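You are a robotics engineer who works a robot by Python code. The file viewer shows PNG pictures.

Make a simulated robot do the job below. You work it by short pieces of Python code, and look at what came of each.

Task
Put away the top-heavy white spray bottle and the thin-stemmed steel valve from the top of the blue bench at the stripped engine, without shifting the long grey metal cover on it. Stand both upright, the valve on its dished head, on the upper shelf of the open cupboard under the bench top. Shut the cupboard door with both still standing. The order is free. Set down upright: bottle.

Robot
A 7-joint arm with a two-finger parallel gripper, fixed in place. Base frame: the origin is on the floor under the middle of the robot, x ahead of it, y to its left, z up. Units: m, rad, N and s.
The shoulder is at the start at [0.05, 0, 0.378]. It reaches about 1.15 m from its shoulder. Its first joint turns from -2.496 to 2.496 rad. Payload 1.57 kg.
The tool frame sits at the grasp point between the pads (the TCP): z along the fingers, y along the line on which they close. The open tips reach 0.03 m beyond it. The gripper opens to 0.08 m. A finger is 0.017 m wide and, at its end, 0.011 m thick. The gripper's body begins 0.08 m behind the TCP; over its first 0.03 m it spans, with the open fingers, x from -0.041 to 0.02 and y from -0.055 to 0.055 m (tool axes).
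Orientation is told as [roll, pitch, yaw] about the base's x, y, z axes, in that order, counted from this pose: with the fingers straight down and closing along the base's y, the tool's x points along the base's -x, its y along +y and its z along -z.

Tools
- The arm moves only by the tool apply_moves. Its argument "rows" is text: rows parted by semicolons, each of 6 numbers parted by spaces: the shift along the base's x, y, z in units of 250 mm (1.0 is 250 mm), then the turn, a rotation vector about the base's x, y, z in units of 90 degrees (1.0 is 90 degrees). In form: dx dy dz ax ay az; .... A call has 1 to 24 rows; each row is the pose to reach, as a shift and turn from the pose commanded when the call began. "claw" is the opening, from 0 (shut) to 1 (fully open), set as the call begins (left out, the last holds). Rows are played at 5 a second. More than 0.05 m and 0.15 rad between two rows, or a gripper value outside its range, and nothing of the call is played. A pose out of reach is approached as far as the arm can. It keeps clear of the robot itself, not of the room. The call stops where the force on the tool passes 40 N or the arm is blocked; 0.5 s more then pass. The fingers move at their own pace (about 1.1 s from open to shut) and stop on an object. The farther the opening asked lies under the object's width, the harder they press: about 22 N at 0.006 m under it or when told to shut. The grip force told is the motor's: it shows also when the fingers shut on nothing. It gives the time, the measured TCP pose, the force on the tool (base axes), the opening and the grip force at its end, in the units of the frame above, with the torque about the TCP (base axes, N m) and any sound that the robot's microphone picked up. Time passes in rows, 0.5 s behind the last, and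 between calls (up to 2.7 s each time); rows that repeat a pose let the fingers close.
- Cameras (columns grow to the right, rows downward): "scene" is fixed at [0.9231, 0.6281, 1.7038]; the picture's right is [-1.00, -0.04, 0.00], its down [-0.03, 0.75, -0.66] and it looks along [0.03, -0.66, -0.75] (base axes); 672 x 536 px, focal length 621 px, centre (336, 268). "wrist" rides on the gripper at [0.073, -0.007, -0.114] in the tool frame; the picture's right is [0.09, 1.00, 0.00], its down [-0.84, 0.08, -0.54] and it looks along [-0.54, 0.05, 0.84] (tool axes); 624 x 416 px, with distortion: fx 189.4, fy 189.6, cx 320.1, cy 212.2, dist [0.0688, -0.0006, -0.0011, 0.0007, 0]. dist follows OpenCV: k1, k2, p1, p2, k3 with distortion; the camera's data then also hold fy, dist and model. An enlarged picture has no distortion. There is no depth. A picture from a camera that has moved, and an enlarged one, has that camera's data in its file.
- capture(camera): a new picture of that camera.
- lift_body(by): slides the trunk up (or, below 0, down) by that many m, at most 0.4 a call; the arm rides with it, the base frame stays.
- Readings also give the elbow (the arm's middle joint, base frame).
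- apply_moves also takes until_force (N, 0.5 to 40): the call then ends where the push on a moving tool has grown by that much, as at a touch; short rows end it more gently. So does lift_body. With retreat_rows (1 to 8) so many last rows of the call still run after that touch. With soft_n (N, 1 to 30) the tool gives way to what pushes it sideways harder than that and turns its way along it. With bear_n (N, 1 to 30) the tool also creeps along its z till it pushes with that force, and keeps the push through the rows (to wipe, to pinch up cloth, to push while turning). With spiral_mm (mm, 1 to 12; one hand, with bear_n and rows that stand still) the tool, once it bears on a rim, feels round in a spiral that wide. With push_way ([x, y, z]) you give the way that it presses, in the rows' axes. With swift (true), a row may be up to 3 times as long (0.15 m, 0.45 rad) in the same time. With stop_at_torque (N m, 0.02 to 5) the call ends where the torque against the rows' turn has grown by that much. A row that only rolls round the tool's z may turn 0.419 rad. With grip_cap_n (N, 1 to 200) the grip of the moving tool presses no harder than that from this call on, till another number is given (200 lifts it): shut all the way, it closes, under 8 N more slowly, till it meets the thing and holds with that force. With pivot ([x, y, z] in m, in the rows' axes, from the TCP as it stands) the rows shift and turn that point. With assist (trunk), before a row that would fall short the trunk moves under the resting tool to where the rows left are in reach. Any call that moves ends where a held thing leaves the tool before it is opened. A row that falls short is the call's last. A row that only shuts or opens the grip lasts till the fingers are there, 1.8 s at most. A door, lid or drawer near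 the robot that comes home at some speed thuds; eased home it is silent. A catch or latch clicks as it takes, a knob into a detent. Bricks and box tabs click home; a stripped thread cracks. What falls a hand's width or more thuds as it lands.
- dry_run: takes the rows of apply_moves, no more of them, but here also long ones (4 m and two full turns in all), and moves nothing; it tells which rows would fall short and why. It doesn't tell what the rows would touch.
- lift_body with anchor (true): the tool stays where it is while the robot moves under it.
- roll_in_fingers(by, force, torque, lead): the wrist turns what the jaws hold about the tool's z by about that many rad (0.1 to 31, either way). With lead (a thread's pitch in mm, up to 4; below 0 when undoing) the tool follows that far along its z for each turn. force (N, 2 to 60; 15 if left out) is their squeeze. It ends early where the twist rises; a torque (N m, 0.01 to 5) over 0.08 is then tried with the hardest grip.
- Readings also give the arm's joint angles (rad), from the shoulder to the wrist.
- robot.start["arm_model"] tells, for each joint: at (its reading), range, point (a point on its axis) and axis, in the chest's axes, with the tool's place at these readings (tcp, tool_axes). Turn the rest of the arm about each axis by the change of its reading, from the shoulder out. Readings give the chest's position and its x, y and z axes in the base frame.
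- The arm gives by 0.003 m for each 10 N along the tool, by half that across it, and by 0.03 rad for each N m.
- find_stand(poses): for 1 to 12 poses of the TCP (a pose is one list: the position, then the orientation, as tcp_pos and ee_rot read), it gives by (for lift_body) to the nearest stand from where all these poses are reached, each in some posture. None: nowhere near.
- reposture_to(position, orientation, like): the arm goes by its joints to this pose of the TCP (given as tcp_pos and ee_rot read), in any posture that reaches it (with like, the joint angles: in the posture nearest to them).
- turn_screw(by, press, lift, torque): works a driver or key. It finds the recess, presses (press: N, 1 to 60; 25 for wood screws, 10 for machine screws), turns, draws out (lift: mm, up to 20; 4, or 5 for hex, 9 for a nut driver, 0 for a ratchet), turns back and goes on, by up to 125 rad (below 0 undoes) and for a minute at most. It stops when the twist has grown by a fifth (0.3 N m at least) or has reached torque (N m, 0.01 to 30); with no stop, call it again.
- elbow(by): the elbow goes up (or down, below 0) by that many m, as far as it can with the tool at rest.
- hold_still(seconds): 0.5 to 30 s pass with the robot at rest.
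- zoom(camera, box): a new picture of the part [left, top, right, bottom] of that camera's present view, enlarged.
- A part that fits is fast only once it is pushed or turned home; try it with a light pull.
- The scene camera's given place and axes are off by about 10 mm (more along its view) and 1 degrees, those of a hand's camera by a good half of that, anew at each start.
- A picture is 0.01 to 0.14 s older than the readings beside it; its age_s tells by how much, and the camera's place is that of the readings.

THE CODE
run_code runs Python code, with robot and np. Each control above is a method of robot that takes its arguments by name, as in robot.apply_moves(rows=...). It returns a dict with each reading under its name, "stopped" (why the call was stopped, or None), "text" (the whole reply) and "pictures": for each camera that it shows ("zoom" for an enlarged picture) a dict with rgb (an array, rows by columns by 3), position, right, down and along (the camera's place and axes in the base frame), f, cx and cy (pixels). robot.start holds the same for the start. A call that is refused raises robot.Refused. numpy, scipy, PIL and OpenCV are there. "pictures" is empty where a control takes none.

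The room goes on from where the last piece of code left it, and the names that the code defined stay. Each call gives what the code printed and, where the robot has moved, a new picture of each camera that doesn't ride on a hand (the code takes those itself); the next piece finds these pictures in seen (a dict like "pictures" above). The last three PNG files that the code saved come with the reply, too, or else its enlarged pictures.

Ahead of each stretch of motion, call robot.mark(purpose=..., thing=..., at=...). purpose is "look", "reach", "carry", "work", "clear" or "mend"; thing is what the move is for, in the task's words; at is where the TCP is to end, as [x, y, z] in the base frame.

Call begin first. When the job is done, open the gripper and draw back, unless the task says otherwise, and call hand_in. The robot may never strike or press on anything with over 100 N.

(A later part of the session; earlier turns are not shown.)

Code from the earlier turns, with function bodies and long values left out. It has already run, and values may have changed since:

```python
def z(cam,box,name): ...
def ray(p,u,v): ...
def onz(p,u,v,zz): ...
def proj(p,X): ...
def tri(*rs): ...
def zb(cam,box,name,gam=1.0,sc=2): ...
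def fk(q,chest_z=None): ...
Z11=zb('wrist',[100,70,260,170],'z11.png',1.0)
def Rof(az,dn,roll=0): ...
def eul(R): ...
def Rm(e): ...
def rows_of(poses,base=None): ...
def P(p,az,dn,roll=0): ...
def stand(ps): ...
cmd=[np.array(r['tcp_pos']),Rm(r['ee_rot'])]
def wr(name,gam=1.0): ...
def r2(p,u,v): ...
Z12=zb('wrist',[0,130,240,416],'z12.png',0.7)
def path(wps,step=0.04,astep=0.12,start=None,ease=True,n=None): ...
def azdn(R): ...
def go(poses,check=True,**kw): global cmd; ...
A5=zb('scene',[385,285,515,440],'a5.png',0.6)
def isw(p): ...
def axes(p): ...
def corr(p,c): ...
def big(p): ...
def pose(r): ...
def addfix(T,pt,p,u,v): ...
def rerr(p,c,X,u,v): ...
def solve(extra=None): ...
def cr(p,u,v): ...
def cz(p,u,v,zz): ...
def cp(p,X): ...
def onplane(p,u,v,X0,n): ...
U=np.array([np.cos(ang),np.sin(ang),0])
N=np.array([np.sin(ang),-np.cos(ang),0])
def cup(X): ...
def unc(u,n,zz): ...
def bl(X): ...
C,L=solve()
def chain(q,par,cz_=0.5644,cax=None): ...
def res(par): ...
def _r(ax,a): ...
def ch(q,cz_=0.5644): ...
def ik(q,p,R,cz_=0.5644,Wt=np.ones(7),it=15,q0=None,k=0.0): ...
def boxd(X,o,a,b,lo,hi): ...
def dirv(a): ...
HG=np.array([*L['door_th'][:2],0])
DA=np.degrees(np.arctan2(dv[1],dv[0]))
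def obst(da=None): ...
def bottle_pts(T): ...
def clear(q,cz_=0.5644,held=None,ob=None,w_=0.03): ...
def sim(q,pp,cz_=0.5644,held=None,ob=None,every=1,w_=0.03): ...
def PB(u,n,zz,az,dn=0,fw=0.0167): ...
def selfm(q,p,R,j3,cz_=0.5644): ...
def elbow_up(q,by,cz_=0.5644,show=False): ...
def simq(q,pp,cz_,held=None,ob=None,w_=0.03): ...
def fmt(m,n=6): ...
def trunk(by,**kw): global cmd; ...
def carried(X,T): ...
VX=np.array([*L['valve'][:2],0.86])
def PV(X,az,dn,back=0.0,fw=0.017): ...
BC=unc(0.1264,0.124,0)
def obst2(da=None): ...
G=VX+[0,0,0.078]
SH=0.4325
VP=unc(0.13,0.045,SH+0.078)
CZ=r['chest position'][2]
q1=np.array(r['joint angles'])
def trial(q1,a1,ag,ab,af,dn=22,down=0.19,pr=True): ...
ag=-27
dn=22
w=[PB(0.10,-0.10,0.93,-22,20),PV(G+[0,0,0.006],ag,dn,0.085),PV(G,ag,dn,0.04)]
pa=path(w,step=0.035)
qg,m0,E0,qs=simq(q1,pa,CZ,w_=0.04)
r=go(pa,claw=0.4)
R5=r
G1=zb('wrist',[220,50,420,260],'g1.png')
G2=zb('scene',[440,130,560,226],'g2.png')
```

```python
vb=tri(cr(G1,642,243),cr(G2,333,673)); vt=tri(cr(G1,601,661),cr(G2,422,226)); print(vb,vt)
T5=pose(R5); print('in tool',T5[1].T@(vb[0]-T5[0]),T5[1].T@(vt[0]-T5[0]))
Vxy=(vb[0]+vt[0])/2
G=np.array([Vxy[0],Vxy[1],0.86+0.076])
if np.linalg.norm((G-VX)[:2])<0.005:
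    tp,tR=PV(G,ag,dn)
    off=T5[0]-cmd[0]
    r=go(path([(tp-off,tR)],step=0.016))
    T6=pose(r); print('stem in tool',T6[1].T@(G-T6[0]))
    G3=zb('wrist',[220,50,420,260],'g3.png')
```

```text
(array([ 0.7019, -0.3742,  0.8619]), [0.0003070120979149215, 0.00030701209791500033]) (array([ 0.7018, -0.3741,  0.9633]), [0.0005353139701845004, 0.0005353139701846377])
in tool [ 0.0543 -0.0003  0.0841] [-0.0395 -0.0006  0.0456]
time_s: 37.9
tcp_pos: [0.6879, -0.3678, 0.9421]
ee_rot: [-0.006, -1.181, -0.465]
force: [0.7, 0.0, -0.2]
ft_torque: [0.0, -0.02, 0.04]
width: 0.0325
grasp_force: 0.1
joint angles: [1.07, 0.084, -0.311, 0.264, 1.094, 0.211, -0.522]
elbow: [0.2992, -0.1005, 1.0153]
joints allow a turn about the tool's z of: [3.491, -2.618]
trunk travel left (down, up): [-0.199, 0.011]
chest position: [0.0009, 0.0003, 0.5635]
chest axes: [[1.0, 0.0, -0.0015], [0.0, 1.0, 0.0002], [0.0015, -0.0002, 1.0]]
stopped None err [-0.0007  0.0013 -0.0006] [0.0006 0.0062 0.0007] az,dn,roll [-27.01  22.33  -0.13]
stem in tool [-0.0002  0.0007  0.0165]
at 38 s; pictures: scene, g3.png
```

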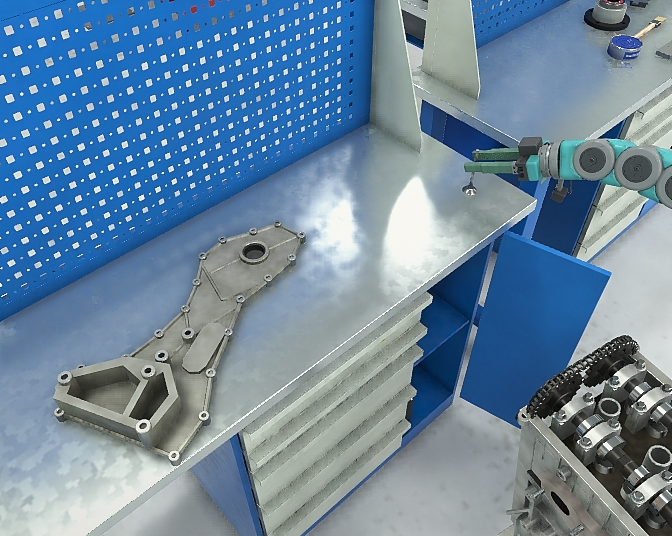

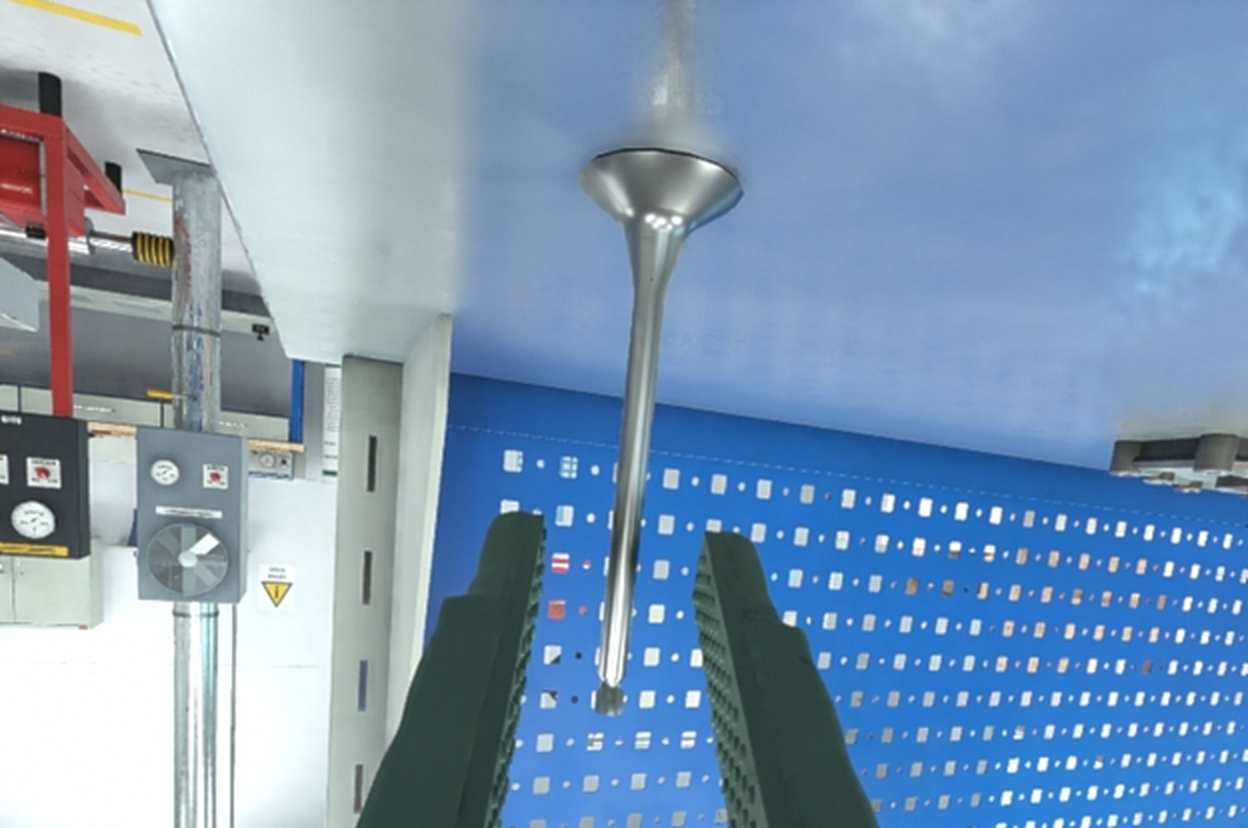

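```python
r=go([tuple(cmd)]*2,claw=0.0)
RV=r; TV=pose(r)
G4=zb('wrist',[220,50,420,260],'g4.png')
qg=np.array(r['joint angles'])
VP=unc(0.13,0.045,SH+0.076)
def carry(ab,af,am_):
    pb=path([PV(G+[0,0,0.025],ag,dn,0.005),PV(unc(0.09,-0.06,0.97),(ag+ab)/2,dn),PV(unc(0.12,-0.118,0.958),ab,dn)],step=0.036)
    st=(pb[-1][0]-[0,0,0.19],pb[-1][1])
    wc=[PV(unc(0.12,-0.11,0.68),am_,dn),PV(unc(0.122,-0.06,0.56),(2*am_+af)/3,dn),PV(VP+[0,0,0.010],af,dn)]
    return pb,st,wc
for ab,am_,af in [(-22,-25,-38),(-25,-27,-38),(-28,-28,-38),(-18,-24,-38)]:
    pb,st,wc=carry(ab,af,am_)
    qb,m1,E1,qs=simq(qg,pb,CZ,w_=0.006)
    for d5 in (-0.15,0,0.15):
        q,m,E,qs=simq(qb+np.array([0,0,0,0,d5,0,-d5]),path(wc,start=st),CZ-0.19,ob=obst2(),w_=0.02)
        print(ab,am_,af,np.round(qb,2),np.round(q,2),round(E,4),'eng %.3f door %.3f'%(m['arm-eng'],m['arm-door']))
```

```text
time_s: 39.1
tcp_pos: [0.6877, -0.3679, 0.942]
ee_rot: [-0.006, -1.181, -0.465]
force: [-0.2, -0.3, 0.3]
mean force: [-0.1, -0.2, 0.2]
ft_torque: [-0.01, -0.01, 0.02]
width: 0.0048
grasp_force: 22.5
joint angles: [1.07, 0.084, -0.311, 0.264, 1.094, 0.211, -0.522]
elbow: [0.2992, -0.1005, 1.0153]
joints allow a turn about the tool's z of: [3.491, -2.618]
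trunk travel left (down, up): [-0.199, 0.011]
chest position: [0.0009, 0.0003, 0.5635]
chest axes: [[1.0, 0.0, -0.0014], [0.0, 1.0, 0.0002], [0.0014, -0.0002, 1.0]]
stopped None err [-0.0009  0.0012 -0.0007] [0.0006 0.0062 0.0007] az,dn,roll [-27.01  22.33  -0.13]
-22 -25 -38 [ 0.79 -0.04 -0.32  0.38  1.24  0.22 -0.63] [ 0.18  0.17  0.11  0.41  1.06 -0.16 -1.04] 0.0 eng 0.064 door 0.062
-22 -25 -38 [ 0.79 -0.04 -0.32  0.38  1.24  0.22 -0.63] [ 0.1   0.16  0.2   0.41  1.   -0.19 -1.14] 0.0 eng 0.063 door 0.051
-22 -25 -38 [ 0.79 -0.04 -0.32  0.38  1.24  0.22 -0.63] [ 0.71  0.14 -0.44  0.38  2.32 -0.   -1.45] 0.0 eng 0.004 door 0.071
-25 -27 -38 [ 0.81 -0.05 -0.36  0.38  1.23  0.22 -0.54] [ 0.24  0.17  0.04  0.42  1.09 -0.14 -0.97] 0.0 eng 0.054 door 0.070
-25 -27 -38 [ 0.81 -0.05 -0.36  0.38  1.23  0.22 -0.54] [ 0.15  0.16  0.14  0.41  1.04 -0.17 -1.08] 0.0 eng 0.053 door 0.058
-25 -27 -38 [ 0.81 -0.05 -0.36  0.38  1.23  0.22 -0.54] [ 0.71  0.14 -0.44  0.38  2.25 -0.   -1.39] 0.0 eng 0.002 door 0.077
-28 -28 -38 [ 0.84 -0.06 -0.4   0.37  1.23  0.23 -0.43] [ 0.27  0.17  0.    0.42  1.11 -0.13 -0.93] 0.0 eng 0.046 door 0.075
-28 -28 -38 [ 0.84 -0.06 -0.4   0.37  1.23  0.23 -0.43] [ 0.17  0.16  0.12  0.41  1.05 -0.17 -1.06] 0.0 eng 0.045 door 0.060
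-28 -28 -38 [ 0.84 -0.06 -0.4   0.37  1.23  0.23 -0.43] [ 0.71  0.14 -0.44  0.38  2.23 -0.   -1.37] 0.0 eng 0.001 door 0.080
-18 -24 -38 [ 0.76 -0.04 -0.27  0.39  1.25  0.22 -0.76] [ 0.14  0.16  0.15  0.41  1.03 -0.17 -1.08] 0.0 eng 0.067 door 0.057
-18 -24 -38 [ 0.76 -0.04 -0.27  0.39  1.25  0.22 -0.76] [ 0.07  0.16  0.22  0.41  0.99 -0.19 -1.17] 0.0 eng 0.066 door 0.049
-18 -24 -38 [ 0.76 -0.04 -0.27  0.39  1.25  0.22 -0.76] [ 0.71  0.14 -0.44  0.38  2.34 -0.   -1.48] 0.0 eng 0.005 door 0.067
at 39 s; pictures: scene, g4.png
```

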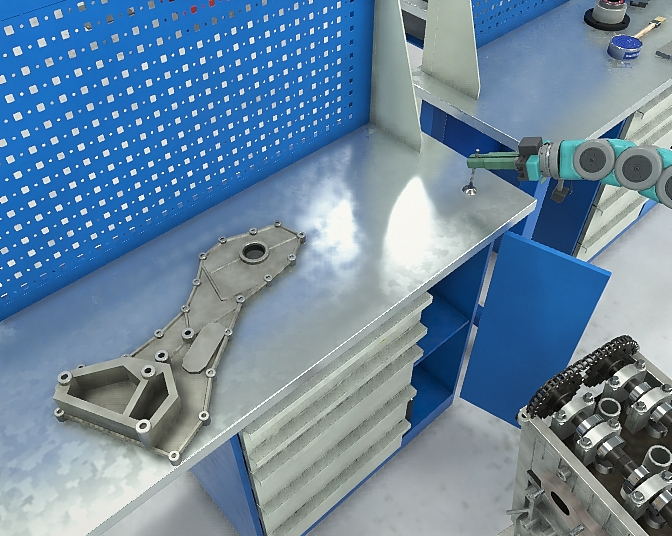

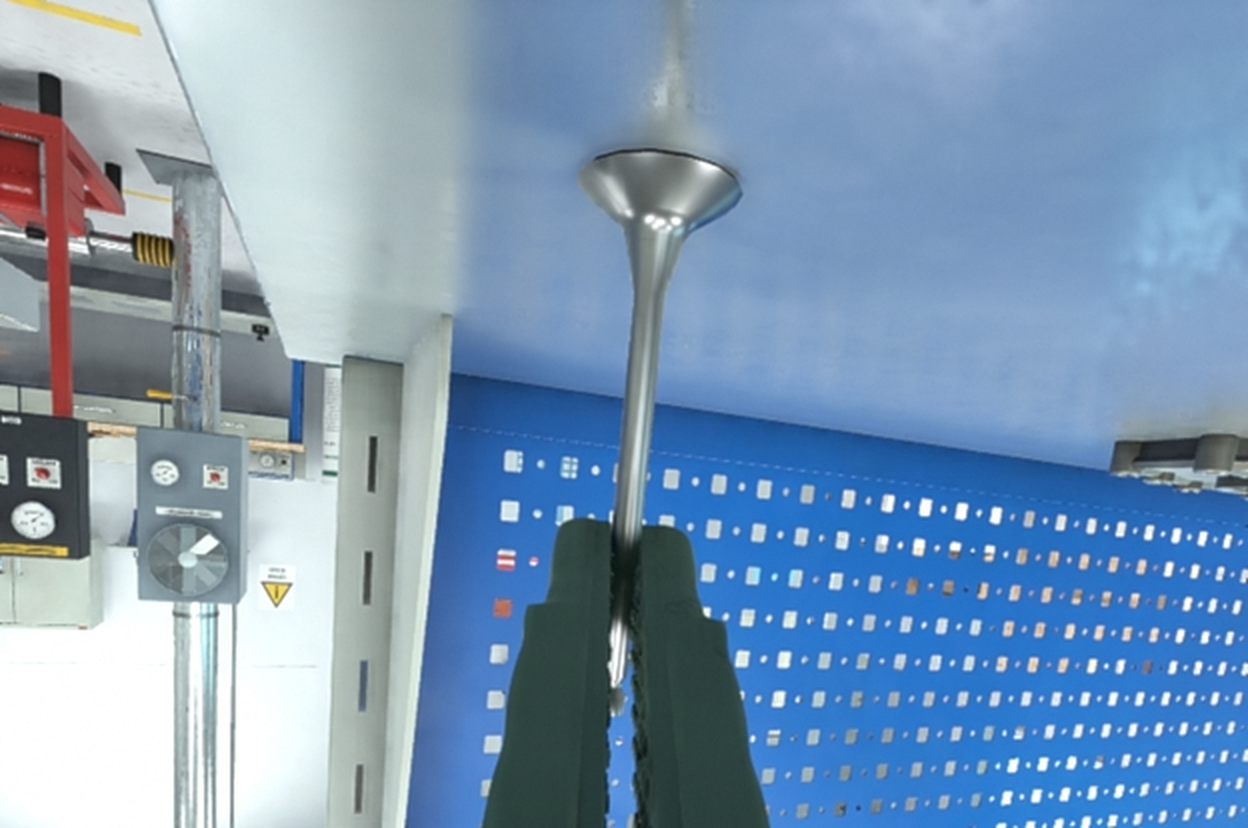

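```python
robot.mark(purpose='carry',thing='steel valve',at=[float(x) for x in PV(VP,-36,dn)[0]])
pb,st,wc=carry(-21,-36,-23)
r=go(pb)
print([fmt(clear(r['joint angles'],CZ-u_,w_=0.006),2) for u_ in (0.05,0.1,0.15,0.19)])
if r['width']>0.003:
    r=trunk(-0.19); CZ=r['chest position'][2]
    G5=zb('wrist',[220,50,420,260],'g5.png',sc=1)
    for d5 in (0,0.2):
        q=sim(np.array(r['joint angles'])+np.array([0,0,0,0,d5,0,-d5]),path(wc),CZ,ob=obst2(),w_=0.006)
```

```text
time_s: 41.7
tcp_pos: [0.6247, -0.1978, 0.9646]
ee_rot: [-0.01, -1.183, -0.357]
force: [-0.5, 0.7, -0.1]
ft_torque: [-0.01, 0.02, 0.01]
width: 0.0048
grasp_force: 22.4
joint angles: [0.803, -0.044, -0.321, 0.38, 1.26, 0.227, -0.661]
elbow: [0.2221, 0.044, 1.038]
joints allow a turn about the tool's z of: [3.665, -3.665]
trunk travel left (down, up): [-0.199, 0.011]
chest position: [0.0004, 0.0003, 0.5637]
chest axes: [[1.0, 0.0, -0.0009], [0.0, 1.0, -0.0008], [0.0009, 0.0008, 1.0]]
stopped None err [-0.      0.0015  0.0002] [-0.0022  0.0049  0.0003] az,dn,roll [-21.07  22.22  -0.22]
['grip-top 0.055 arm-eng 0.077', 'grip-top 0.033 arm-eng 0.075', 'grip-top 0.037 arm-eng 0.075', 'grip-top 0.066 arm-eng 0.075']
time_s: 44.5
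tcp_pos: [0.624, -0.1974, 0.7757]
ee_rot: [-0.009, -1.183, -0.357]
force: [-0.1, 0.2, 0.0]
ft_torque: [-0.03, 0.03, -0.02]
width: 0.0048
grasp_force: 22.1
joint angles: [0.798, -0.044, -0.319, 0.38, 1.255, 0.227, -0.661]
elbow: [0.2222, 0.0461, 0.8518]
trunk travel left (down, up): [-0.009, 0.201]
chest position: [0.0007, 0.0007, 0.3755]
chest axes: [[1.0, 0.0, -0.0009], [0.0, 1.0, -0.0008], [0.0009, 0.0008, 1.0]]
err [-0.0007  0.0019  0.0013] None
0 [ 0.625 -0.199  0.761] [ 0.74 -0.04 -0.31  0.4   1.28  0.2  -0.71]  arm-eng 0.075 grip-door 0.076 grip-top 0.081 arm-door 0.087
1 [ 0.626 -0.201  0.734] [ 0.66 -0.03 -0.3   0.43  1.31  0.17 -0.79]  grip-door 0.071 arm-eng 0.074 arm-door 0.075 grip-rail 0.093
2 [ 0.629 -0.203  0.699] [ 0.54 -0.02 -0.25  0.46  1.35  0.11 -0.92]  arm-door 0.065 grip-door 0.072 arm-eng 0.072 grip-rail 0.104
3 [ 0.634 -0.207  0.663] [ 0.37 -0.   -0.11  0.49  1.36  0.02 -1.15]  arm-door 0.064 grip-door 0.073 arm-eng 0.074 grip-hand 0.107
4 [ 0.642 -0.215  0.625] [ 0.18  0.01  0.16  0.51  1.09 -0.13 -1.29]  arm-door 0.064 grip-door 0.073 arm-eng 0.083 grip-hand 0.101
5 [ 0.654 -0.225  0.591] [ 0.14  0.03  0.25  0.51  0.9  -0.18 -1.24]  arm-door 0.060 grip-door 0.073 arm-eng 0.086 grip-hand 0.095
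6 [ 0.668 -0.238  0.566] [ 0.12  0.05  0.3   0.51  0.8  -0.2  -1.21]  arm-door 0.058 grip-door 0.073 grip-wallL 0.085 arm-eng 0.090
7 [ 0.688 -0.254  0.548] [ 0.1   0.07  0.32  0.49  0.77 -0.21 -1.19]  arm-door 0.052 grip-door 0.074 grip-wallL 0.074 grip-bottle 0.089
8 [ 0.714 -0.276  0.534] [ 0.07  0.11  0.31  0.46  0.79 -0.21 -1.18]  arm-door 0.046 grip-bottle 0.057 grip-wallL 0.070 grip-door 0.075
9 [ 0.738 -0.295  0.527] [ 0.04  0.14  0.3   0.43  0.85 -0.2  -1.19]  grip-bottle 0.032 arm-door 0.037 grip-hand 0.067 grip-wallL 0.068
10 [ 0.749 -0.304  0.525] [ 0.04  0.15  0.29  0.41  0.9  -0.19 -1.21]  grip-bottle 0.020 arm-door 0.035 grip-wallL 0.059 grip-hand 0.062
0 [ 0.625 -0.199  0.761] [ 0.83 -0.05 -0.37  0.4   1.43  0.24 -0.75]  arm-eng 0.073 grip-door 0.076 grip-top 0.081 arm-door 0.087
1 [ 0.626 -0.201  0.734] [ 0.74 -0.05 -0.36  0.42  1.48  0.2  -0.83]  grip-door 0.071 arm-eng 0.071 arm-door 0.075 grip-rail 0.093
2 [ 0.629 -0.203  0.699] [ 0.63 -0.03 -0.34  0.45  1.55  0.16 -0.97]  arm-door 0.065 arm-eng 0.069 grip-door 0.072 grip-rail 0.104
3 [ 0.634 -0.207  0.663] [ 0.51 -0.01 -0.27  0.48  1.69  0.1  -1.22]  arm-door 0.064 arm-eng 0.069 grip-door 0.073 grip-hand 0.107
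4 [ 0.642 -0.215  0.625] [ 0.52 -0.   -0.34  0.5   2.07  0.12 -1.46]  arm-eng 0.061 arm-door 0.064 grip-door 0.073 grip-hand 0.101
5 [ 0.654 -0.225  0.591] [ 0.56  0.01 -0.44  0.5   2.28  0.14 -1.49]  arm-eng 0.050 arm-door 0.064 grip-door 0.073 grip-hand 0.095
6 [ 0.668 -0.238  0.566] [ 0.59  0.03 -0.49  0.49  2.39  0.15 -1.5 ]  arm-eng 0.034 arm-door 0.066 grip-door 0.073 grip-wallL 0.085
7 [ 0.688 -0.254  0.548] [ 0.63  0.06 -0.51  0.47  2.44  0.13 -1.5 ]  arm-eng 0.021 arm-door 0.070 grip-door 0.074 grip-wallL 0.074
8 [ 0.714 -0.276  0.534] [ 0.69  0.09 -0.5   0.43  2.45  0.09 -1.5 ]  arm-eng 0.010 grip-bottle 0.057 grip-wallL 0.070 grip-door 0.075
9 [ 0.738 -0.295  0.527] [ 0.72  0.12 -0.48  0.4   2.43  0.04 -1.52]  arm-eng 0.009 grip-bottle 0.032 grip-hand 0.067 grip-wallL 0.068
10 [ 0.749 -0.304  0.525] [ 0.73  0.14 -0.46  0.38  2.41  0.02 -1.53]  arm-eng 0.012 grip-bottle 0.020 grip-wallL 0.059 grip-hand 0.062
at 45 s; pictures: scene, g5.png
```

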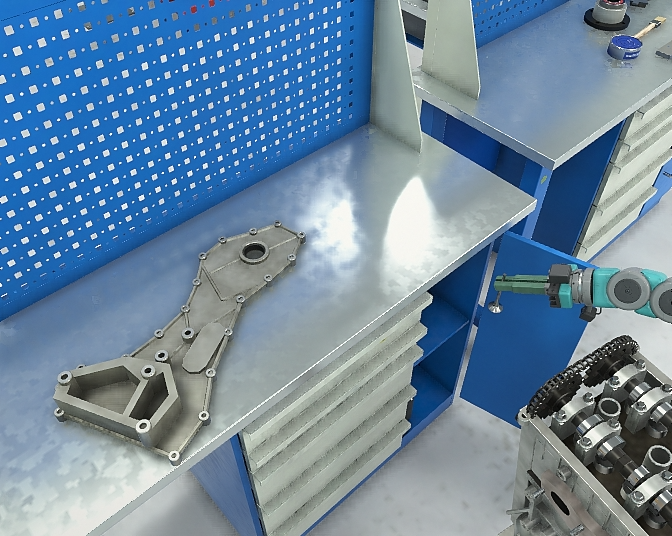

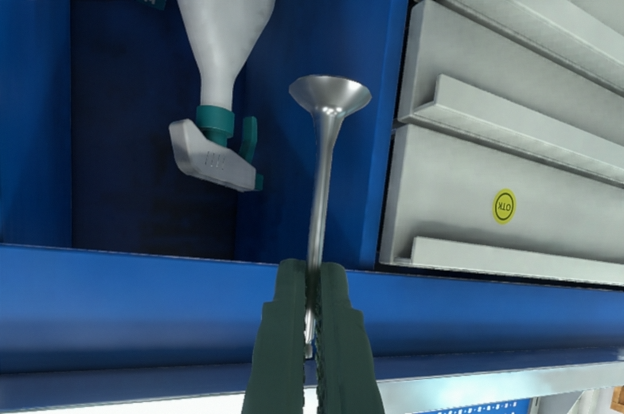

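```python
r=go(path([PV(unc(0.12,-0.112,0.68),-22,dn),PV(unc(0.122,-0.062,0.56),-26,dn)],step=0.036))
W9=wr('w9.png',0.7)
for af in (-30,-36,-39):
    pc=path([PV(unc(0.126,-0.01,0.532),(af-26)/2,dn),PV(VP+[0,0,0.008],af,dn)],step=0.025)
    q,m,E,qs=simq(r['joint angles'],pc,CZ,ob=obst2(),w_=0.02); print(af,np.round(q,2),fmt(m))
```

```text
time_s: 47.5
tcp_pos: [0.6668, -0.2361, 0.5648]
ee_rot: [0.0, -1.182, -0.451]
force: [-0.1, -0.5, -0.3]
ft_torque: [0.02, 0.03, -0.01]
width: 0.0047
grasp_force: 21.8
joint angles: [0.152, 0.044, 0.281, 0.513, 0.796, -0.182, -1.185]
elbow: [0.243, -0.1441, 0.7832]
joints allow a turn about the tool's z of: [4.712, -4.887]
trunk travel left (down, up): [-0.009, 0.201]
chest position: [0.0012, 0.0011, 0.3728]
chest axes: [[1.0, 0.0, -0.0012], [0.0, 1.0, -0.0001], [0.0012, 0.0001, 1.0]]
stopped None err [ 0.0005  0.0001 -0.0016] [0.0021 0.0043 0.0028] az,dn,roll [-25.84  22.28   0.  ]
-30 [ 0.09  0.15  0.3   0.42  0.76 -0.15 -1.16] grip-bottle 0.015 arm-door 0.017 grip-wallR 0.058 grip-wallL 0.059 grip-door 0.063 grip-hand 0.071
-36 [ 0.05  0.15  0.27  0.41  0.9  -0.19 -1.18] grip-bottle 0.015 arm-door 0.037 grip-wallL 0.059 grip-hand 0.062 grip-wallR 0.067 grip-door 0.071
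-39 [ 0.03  0.16  0.27  0.41  0.97 -0.21 -1.2 ] grip-bottle 0.016 arm-door 0.047 grip-wallL 0.054 grip-hand 0.057 grip-door 0.071 grip-wallR 0.072
at 47 s; pictures: scene, w9.png
```

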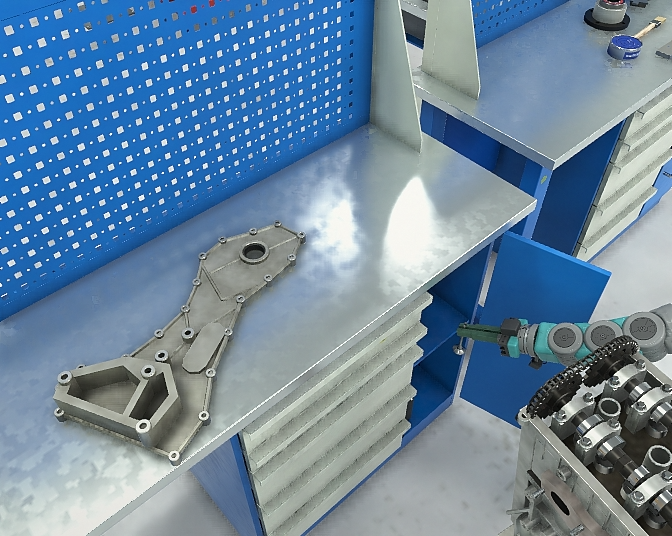

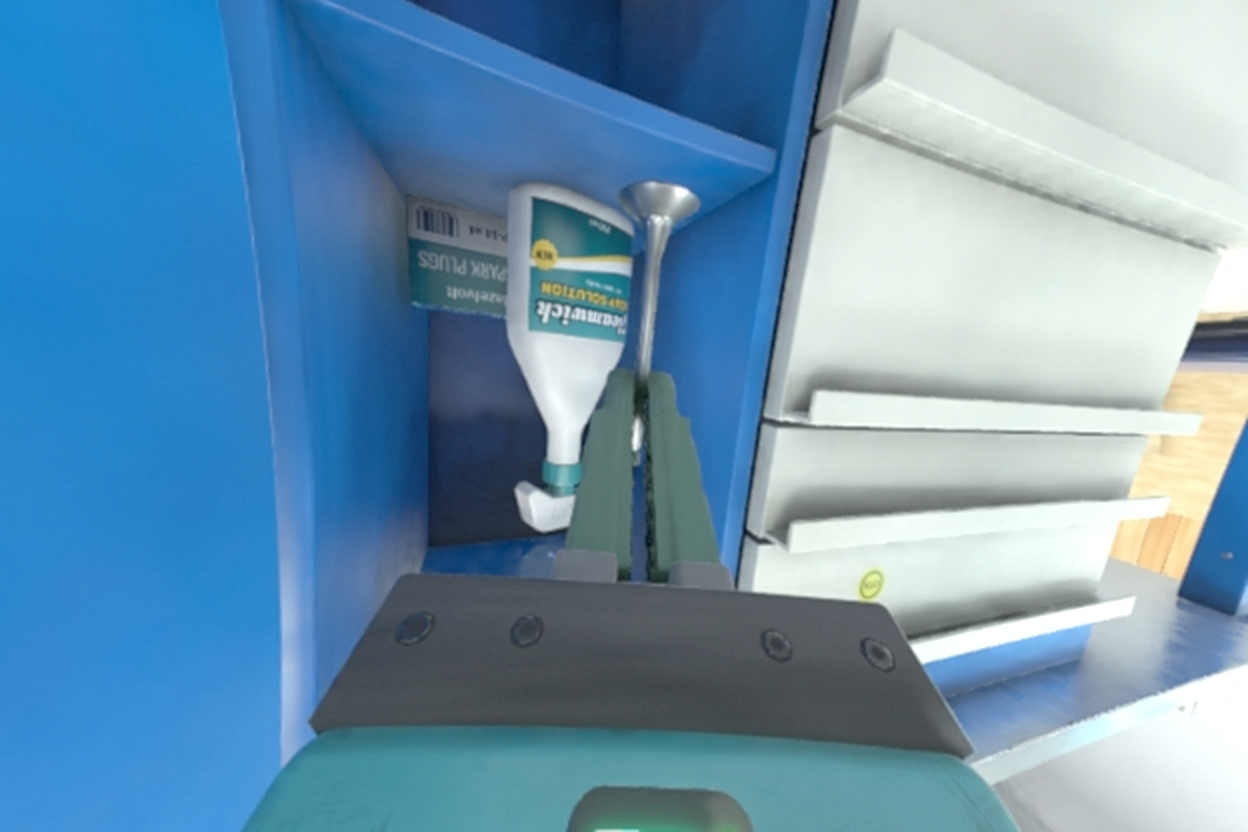

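```python
B9=big(W9)
print('edge',cup(cz(B9,771,171,SH)),cup(cz(B9,500,75,SH)),'bottle foot',cup(cz(B9,535,183,SH)),cup(cz(B9,600,204,SH)))
VP=unc(0.135,0.045,SH+0.076); af=-37
pc=path([PV(unc(0.128,-0.01,0.532),-32,dn),PV(VP+[0,0,0.008],af,dn)],step=0.025)
r=go(pc)
T7=pose(r); vb_now=T7[0]+T7[1]@(TV[1].T@(np.array([G[0],G[1],0.8605])-TV[0])); print('valve foot',cup(vb_now),'axis',T7[1]@TV[1].T@np.array([0,0,1.]))
G6=zb('wrist',[180,0,460,260],'g6.png',0.8)
```

```text
edge [ 0.2134 -0.0034  0.4325] [ 0.0706 -0.0027  0.4325] bottle foot [0.0954 0.0965 0.4325] [0.143  0.1023 0.4325]
time_s: 49.3
tcp_pos: [0.753, -0.2997, 0.5229]
ee_rot: [-0.01, -1.185, -0.64]
force: [0.1, -0.2, -0.7]
ft_torque: [-0.02, 0.05, -0.04]
width: 0.0047
grasp_force: 21.8
joint angles: [0.059, 0.155, 0.241, 0.41, 0.967, -0.194, -1.185]
elbow: [0.3562, -0.1358, 0.7396]
joints allow a turn about the tool's z of: [4.538, -5.934]
trunk travel left (down, up): [-0.009, 0.201]
chest position: [0.0016, 0.0011, 0.3728]
chest axes: [[1.0, 0.0, -0.002], [0.0, 1.0, 0.0], [0.002, 0.0, 1.0]]
stopped None err [0.0003 0.0004 0.    ] [-0.0019  0.0037 -0.0035] az,dn,roll [-37.29  22.1   -0.22]
valve foot [0.1361 0.0448 0.4415] axis [-0.0023  0.0036  1.    ]
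at 49 s; pictures: scene, g6.png
```

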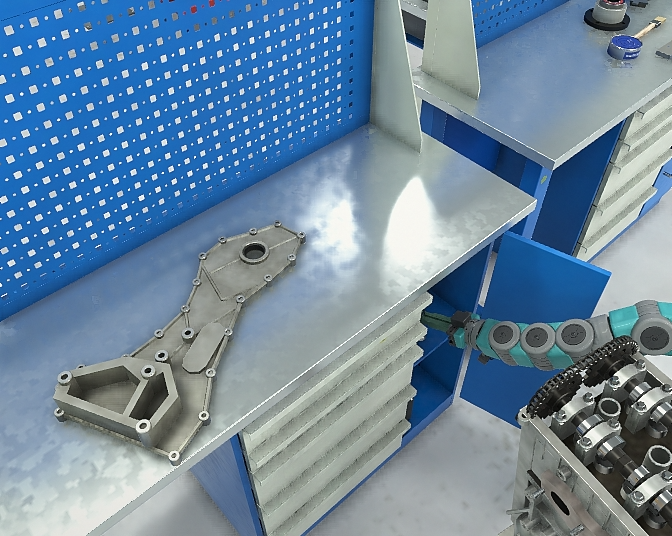

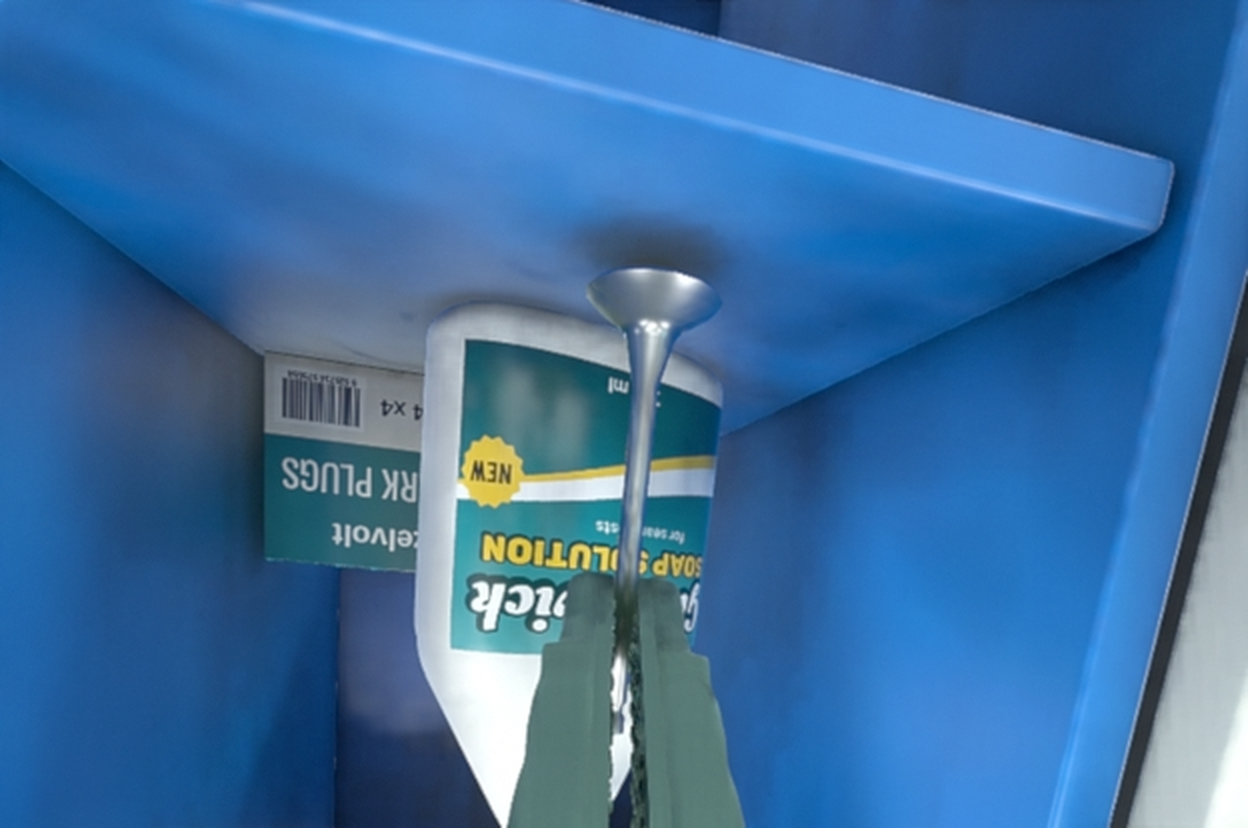

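```python
dz=[0.0025,0.005,0.0065,0.0075,0.0083,0.009,0.0097,0.0104,0.0111,0.0118,0.0125,0.0132,0.014]
r=go([(cmd[0]-[0,0,d],cmd[1]) for d in dz],until_force=2.5)
T7=pose(r); vb_now=T7[0]+T7[1]@(TV[1].T@(np.array([G[0],G[1],0.8605])-TV[0])); print('valve foot',cup(vb_now),'axis',T7[1]@TV[1].T@np.array([0,0,1.]))
G7=zb('wrist',[220,50,420,260],'g7.png',0.8)
```

```text
time_s: 51.6
tcp_pos: [0.7518, -0.299, 0.5133]
ee_rot: [-0.006, -1.185, -0.641]
force: [0.1, 0.9, 0.5]
ft_torque: [0.03, 0.05, -0.01]
width: 0.0047
grasp_force: 21.4
joint angles: [0.056, 0.157, 0.251, 0.415, 0.92, -0.199, -1.148]
elbow: [0.3563, -0.1376, 0.7331]
joints allow a turn about the tool's z of: [4.538, -5.76]
trunk travel left (down, up): [-0.008, 0.202]
chest position: [0.0015, 0.0011, 0.3728]
chest axes: [[1.0, 0.0, -0.0019], [0.0, 1.0, 0.0], [0.0019, 0.0, 1.0]]
stopped in row 9: the force on the tool changed by as much as was asked; the commanded pose now lies on the row's line, as far along as the tool got
stopped stopped in row 9: the force on the tool changed by as much as was asked; the commanded pose now lies on the row's line, as far along as the tool got err [-0.0009  0.0011  0.0044] [-0.0007  0.0028 -0.0008] az,dn,roll [-37.1   22.1   -0.13]
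valve foot [0.1359 0.0435 0.4319] axis [-0.0032  0.0024  1.    ]
at 52 s; pictures: scene, g7.png
```

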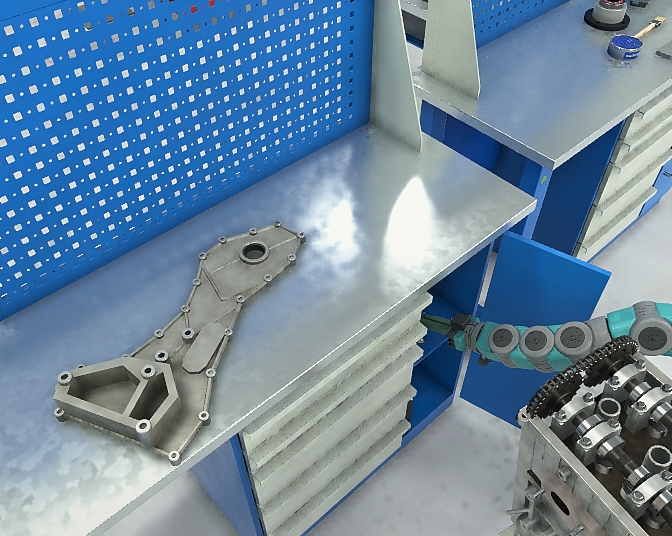

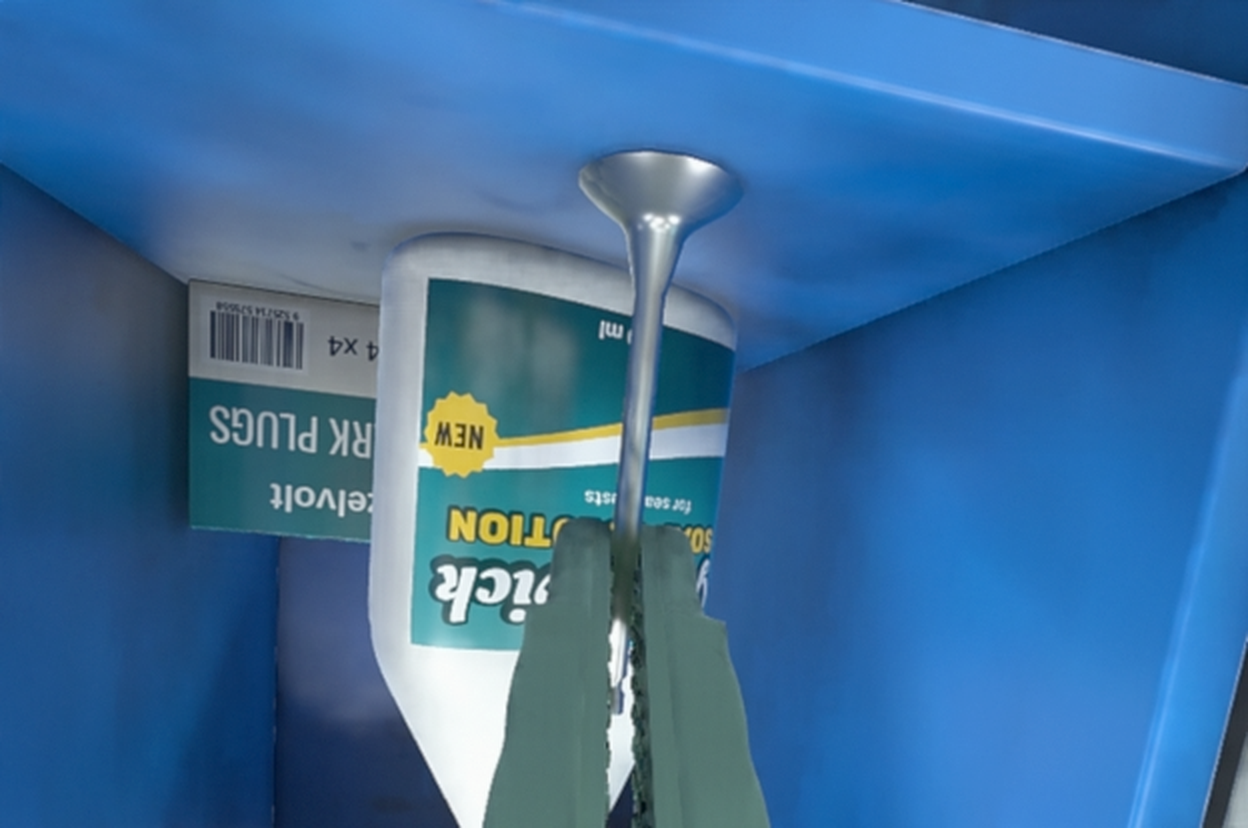

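```python
robot.mark(purpose='clear',thing='steel valve',at=[float(x) for x in unc(0.115,-0.1,0.57)])
r=go([tuple(cmd)]*2,claw=0.34)
G8=zb('wrist',[220,50,420,260],'g8.png',0.8,sc=1)
# door geometry
print('hinge-side top inner',L['door_th'],cup(L['door_th']),'outer top inner',L['door_to'])
for nm,p,uv,zz in [('bot hinge inner',A5,(737,772),0.073),('bot outer inner',Z11,(1073,321),0.073),('bot outer outer',Z11,(1049,302),0.073),('top outer outer',Z12,(63,88),0.763),('top outer inner',Z12,(109,104),0.763),('top hinge outer',Z12,(82,441),0.763),('top hinge inner',Z12,(108,452),0.763),('scene top outer outer',E1,(1060,338),0.763),('scene top hinge outer',E1,(580,142),0.763)]:
    X=cz(p,*uv,zz); print(nm,X,cup(X))
dd=dirv(DA); dnn=dirv(DA+90)
for uv in [(447,432),(680,366)]:
    for rr_ in (0.2,0.215):
        X=onplane(Z11,*uv,HG+rr_*dd,dd); print('handle',rr_,(X-HG)@dnn,X[2])
```

```text
time_s: 52.8
tcp_pos: [0.7518, -0.2991, 0.5132]
ee_rot: [-0.01, -1.185, -0.642]
force: [-0.4, -1.1, -0.4]
mean force: [-0.16, -0.03, 0.36]
ft_torque: [0.0, -0.01, 0.02]
width: 0.0273
grasp_force: 0.0
joint angles: [0.058, 0.157, 0.25, 0.415, 0.927, -0.197, -1.152]
elbow: [0.3563, -0.1376, 0.7331]
joints allow a turn about the tool's z of: [4.538, -5.76]
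trunk travel left (down, up): [-0.008, 0.202]
chest position: [0.0015, 0.0011, 0.3728]
chest axes: [[1.0, 0.0, -0.0019], [0.0, 1.0, 0.0], [0.0019, 0.0, 1.0]]
stopped None err [ 0.     -0.0001 -0.0001] [-0.0012  0.0009 -0.0047] az,dn,roll [-37.4   22.1   -0.22]
hinge-side top inner [ 0.6211 -0.3702  0.7525] [-0.0099 -0.0142  0.7525] outer top inner [ 0.4171 -0.2424  0.7587]
bot hinge inner [ 0.613 -0.364  0.073] [-0.0112 -0.0242  0.073 ]
bot outer inner [ 0.4175 -0.2474  0.073 ] [-0.0669 -0.245   0.073 ]
bot outer outer [ 0.4112 -0.2568  0.073 ] [-0.078  -0.2428  0.073 ]
top outer outer [ 0.4103 -0.2466  0.763 ] [-0.0715 -0.2506  0.763 ]
top outer inner [ 0.4145 -0.2348  0.763 ] [-0.0601 -0.256   0.763 ]
top hinge outer [ 0.6    -0.3557  0.763 ] [-0.0145 -0.0393  0.763 ]
top hinge inner [ 0.6076 -0.3482  0.763 ] [-0.0038 -0.0393  0.763 ]
Traceback (most recent call last):
  File "code45", line 7, in <module>
    X=cz(p,*uv,zz); print(nm,X,cup(X))
  File "code15", line 2, in cz
    def cz(p,u,v,zz): return onz(corr(p,C),u,v,zz)
                                 ~~~~^^^^^
  File "code14", line 5, in corr
    e=c[6:12] if isw(p) else c[0:6]
                 ~~~^^^
  File "code14", line 2, in isw
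    def isw(p): return abs(p['position'][2]-1.7038)>1e-3
                           ~^^^^^^^^^^^^
IndexError: invalid index to scalar variable.
at 53 s; pictures: scene, g8.png
```

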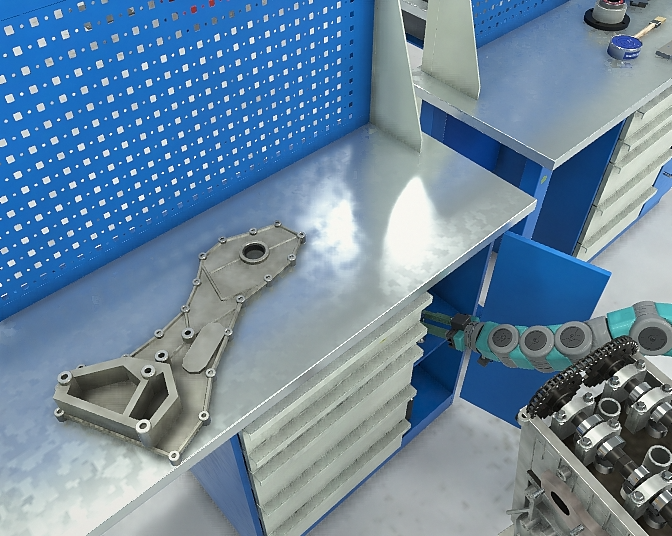

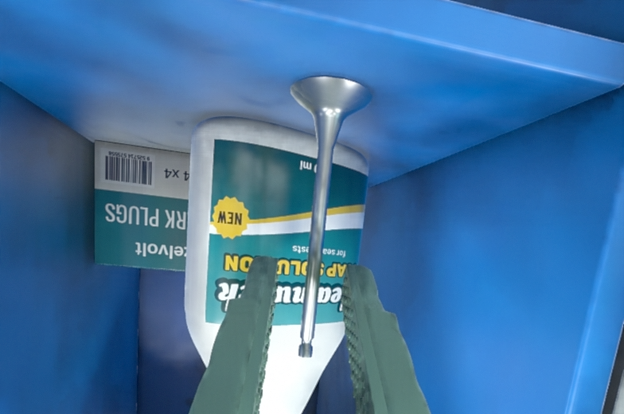

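```python
dd=dirv(DA); dnn=dirv(DA+90)
for uv in [(447,432),(680,366)]:
    for rr_ in (0.2,0.215):
        X=onplane(Z11,*uv,HG+rr_*dd,dd); print('handle',rr_,(X-HG)@dnn,X[2])
HI=unc(-0.014,-0.012,0); TH0=148.5
def tip(th,zz,rr_=0.197,gap=0.0): return HI+rr_*dirv(th)+(0.018+gap)*dirv(th+90)+np.array([0,0,zz])
def PT(X,az,dn_): return PV(X,az,dn_,fw=0.02)
def obd(th):
    o=obst2(); o['door']=(HI,dirv(th),dirv(th+90),(0.008,-0.006,0.07),(0.245,0.006,0.76)); o['handle']=(HI,dirv(th),dirv(th+90),(0.19,0,0.3),(0.23,0.04,0.55))
    o['valve']=(unc(0.136,0.0435,0),U,N,(-0.003,-0.003,0.43),(0.003,0.003,0.535)); return o
back=dirv(-37.2)
qn=np.array(r['joint angles'])
for az0,dn0 in [(-32,50),(-25,55),(-35,58)]:
    wa=[(cmd[0]-0.03*back+[0,0,0.006],cmd[1]),(cmd[0]-0.075*back+[0,0,0.025],Rof(-35,24)),PT(unc(0.105,-0.11,0.62),-28,36)]
    pa=path(wa,step=0.04)
    q,m,E,qs=simq(qn,pa,CZ,ob=obd(TH0),w_=0.027); print('out',np.round(q,2),round(E,4),fmt(m))
    wb=[PT(unc(0.035,-0.18,0.775),az0+2,dn0-5),PT(unc(-0.06,-0.2,0.80),az0,dn0),PT(tip(TH0,0.775,gap=0.02),az0,dn0),PT(tip(TH0,0.72,gap=0.018),az0,dn0)]
    pb=path(wb,start=pa[-1],step=0.036)
    q,m,E,qs=simq(q,pb,CZ,ob=obd(TH0),w_=0.0); print('over',np.round(q,2),np.round(np.abs(qs).max(0),2),round(E,4),fmt(m))
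    for th in np.linspace(TH0,45,10):
        f=(TH0-th)/(TH0-45); azz=np.interp(f,[0,0.45,1],[az0,-20,-26]); p,R=PT(tip(th,0.72-0.02*f),azz,dn0+(30-dn0)*f)
        q,e=ik(q,p,R,CZ); c=clear(q,CZ,None,obd(th),0.0); print('  ',round(th),np.round(q,2),round(e,4),fmt(c,4))
```

```text
handle 0.2 0.052483245380698 0.3838966296904848
handle 0.215 0.03952241237303537 0.4104011048683078
handle 0.2 0.0569334809608575 0.2618108713992555
handle 0.215 0.04372302898867311 0.2951632808085546
out [-0.06 -0.01  0.33  0.43  1.72 -0.27 -2.13] 0.0 grip-valve 0.022 grip-bottle 0.026 arm-door 0.049 grip-wallL 0.053 grip-hand 0.058 grip-shelf 0.065
over [-0.3  -0.16  0.41  0.34  1.82 -0.53 -2.62] [0.5  0.16 0.41 0.42 1.97 0.58 2.76] 0.0 grip-door 0.017 arm-door 0.064 arm-eng 0.086 grip-top 0.112 grip-rail 0.123 grip-hand 0.130
   148 [-0.31 -0.15  0.4   0.34  1.84 -0.53 -2.59] 0.0 grip-door -0.001 arm-door 0.060 grip-handle 0.157 grip-top 0.171
   137 [-0.32 -0.15  0.39  0.36  1.85 -0.5  -2.53] 0.0 grip-door -0.004 arm-door 0.062 grip-handle 0.154 grip-top 0.173
   126 [-0.33 -0.14  0.38  0.37  1.86 -0.47 -2.5 ] 0.0 grip-door -0.006 arm-door 0.068 arm-eng 0.144 grip-eng 0.146
   114 [-0.34 -0.12  0.38  0.38  1.86 -0.44 -2.49] 0.0 grip-door -0.005 arm-door 0.077 arm-eng 0.117 grip-eng 0.122
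   102 [-0.34 -0.1   0.38  0.38  1.86 -0.41 -2.5 ] 0.0 grip-door -0.006 arm-door 0.088 arm-eng 0.096 grip-eng 0.110
   91 [-0.35 -0.07  0.36  0.37  1.86 -0.38 -2.45] 0.0 grip-door -0.005 arm-eng 0.074 arm-door 0.097 grip-eng 0.112
   80 [-0.35 -0.03  0.35  0.35  1.85 -0.35 -2.42] 0.0 grip-door -0.004 arm-eng 0.063 arm-door 0.104 grip-eng 0.117
   68 [-0.35  0.    0.34  0.33  1.84 -0.32 -2.41] 0.0 grip-door -0.002 arm-eng 0.057 grip-hand 0.078 grip-rail 0.096
   56 [-0.35  0.04  0.35  0.3   1.84 -0.3  -2.42] 0.0 grip-door -0.003 grip-hand 0.044 grip-wallL 0.060 arm-eng 0.062
   45 [-0.36  0.07  0.36  0.27  1.84 -0.28 -2.46] 0.0 grip-door -0.005 grip-wallL 0.023 grip-hand 0.033 grip-rail 0.049
out [-0.06 -0.01  0.33  0.43  1.72 -0.27 -2.13] 0.0 grip-valve 0.022 grip-bottle 0.026 arm-door 0.049 grip-wallL 0.053 grip-hand 0.058 grip-shelf 0.065
over [-0.39 -0.15  0.41  0.29  1.86 -0.57 -2.82] [0.58 0.15 0.41 0.42 2.   0.62 2.97] 0.0 grip-door 0.016 arm-door 0.064 arm-eng 0.089 grip-top 0.112 grip-rail 0.123 grip-hand 0.130
   148 [-0.4  -0.14  0.4   0.29  1.88 -0.56 -2.79] 0.0 grip-door -0.002 arm-door 0.063 grip-handle 0.157 grip-top 0.165
   137 [-0.39 -0.14  0.39  0.32  1.9  -0.53 -2.69] 0.0 grip-door -0.005 arm-door 0.065 grip-handle 0.154 grip-top 0.167
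   126 [-0.38 -0.13  0.39  0.34  1.91 -0.5  -2.62] 0.0 grip-door -0.006 arm-door 0.070 grip-handle 0.152 arm-eng 0.152
   114 [-0.38 -0.12  0.38  0.35  1.91 -0.46 -2.58] 0.0 grip-door -0.005 arm-door 0.078 arm-eng 0.121 grip-eng 0.126
   102 [-0.38 -0.09  0.38  0.35  1.91 -0.43 -2.55] 0.0 grip-door -0.006 arm-door 0.087 arm-eng 0.096 grip-eng 0.112
   91 [-0.37 -0.06  0.36  0.35  1.9  -0.39 -2.5 ] 0.0 grip-door -0.005 arm-eng 0.075 arm-door 0.095 grip-eng 0.114
   80 [-0.36 -0.03  0.35  0.34  1.89 -0.36 -2.46] 0.0 grip-door -0.004 arm-eng 0.064 arm-door 0.103 grip-eng 0.117
   68 [-0.35  0.    0.34  0.32  1.88 -0.33 -2.44] 0.0 grip-door -0.002 arm-eng 0.057 grip-hand 0.078 grip-top 0.095
   56 [-0.35  0.04  0.34  0.3   1.87 -0.3  -2.44] 0.0 grip-door -0.003 grip-hand 0.044 grip-wallL 0.060 arm-eng 0.062
   45 [-0.35  0.07  0.35  0.27  1.86 -0.28 -2.46] 0.0 grip-door -0.005 grip-wallL 0.023 grip-hand 0.033 grip-rail 0.049
out [-0.06 -0.01  0.33  0.43  1.72 -0.27 -2.13] 0.0 grip-valve 0.022 grip-bottle 0.026 arm-door 0.049 grip-wallL 0.053 grip-hand 0.058 grip-shelf 0.065
over [-0.39 -0.12  0.37  0.27  1.89 -0.58 -2.68] [0.56 0.12 0.37 0.41 2.01 0.64 2.86] 0.0 grip-door 0.015 arm-door 0.066 arm-eng 0.086 grip-top 0.111 grip-rail 0.124 grip-hand 0.130
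   148 [-0.4  -0.11  0.36  0.28  1.91 -0.58 -2.65] 0.0 grip-door -0.002 arm-door 0.063 grip-handle 0.157 grip-top 0.158
   137 [-0.4  -0.12  0.36  0.31  1.93 -0.55 -2.59] 0.0 grip-door -0.003 arm-door 0.063 grip-handle 0.154 grip-top 0.165
   126 [-0.4  -0.11  0.36  0.33  1.93 -0.52 -2.56] 0.0 grip-door -0.006 arm-door 0.067 arm-eng 0.139 grip-eng 0.146
   114 [-0.41 -0.1   0.36  0.34  1.93 -0.48 -2.55] 0.0 grip-door -0.005 arm-door 0.075 arm-eng 0.114 grip-eng 0.123
   102 [-0.41 -0.09  0.37  0.34  1.92 -0.44 -2.58] 0.0 grip-door -0.006 arm-door 0.086 arm-eng 0.096 grip-eng 0.113
   91 [-0.4  -0.06  0.36  0.34  1.91 -0.41 -2.52] 0.0 grip-door -0.005 arm-eng 0.076 arm-door 0.095 grip-eng 0.116
   80 [-0.38 -0.03  0.35  0.33  1.9  -0.37 -2.48] 0.0 grip-door -0.004 arm-eng 0.064 arm-door 0.102 grip-eng 0.117
   68 [-0.37  0.01  0.35  0.31  1.88 -0.34 -2.46] 0.0 grip-door -0.002 arm-eng 0.058 grip-hand 0.078 grip-top 0.094
   56 [-0.36  0.04  0.35  0.29  1.87 -0.31 -2.45] 0.0 grip-door -0.003 grip-hand 0.044 grip-wallL 0.060 arm-eng 0.062
   45 [-0.35  0.07  0.35  0.27  1.86 -0.28 -2.46] 0.0 grip-door -0.005 grip-wallL 0.023 grip-hand 0.033 grip-rail 0.049
at 53 s; pictures: none, as the robot has not moved
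```

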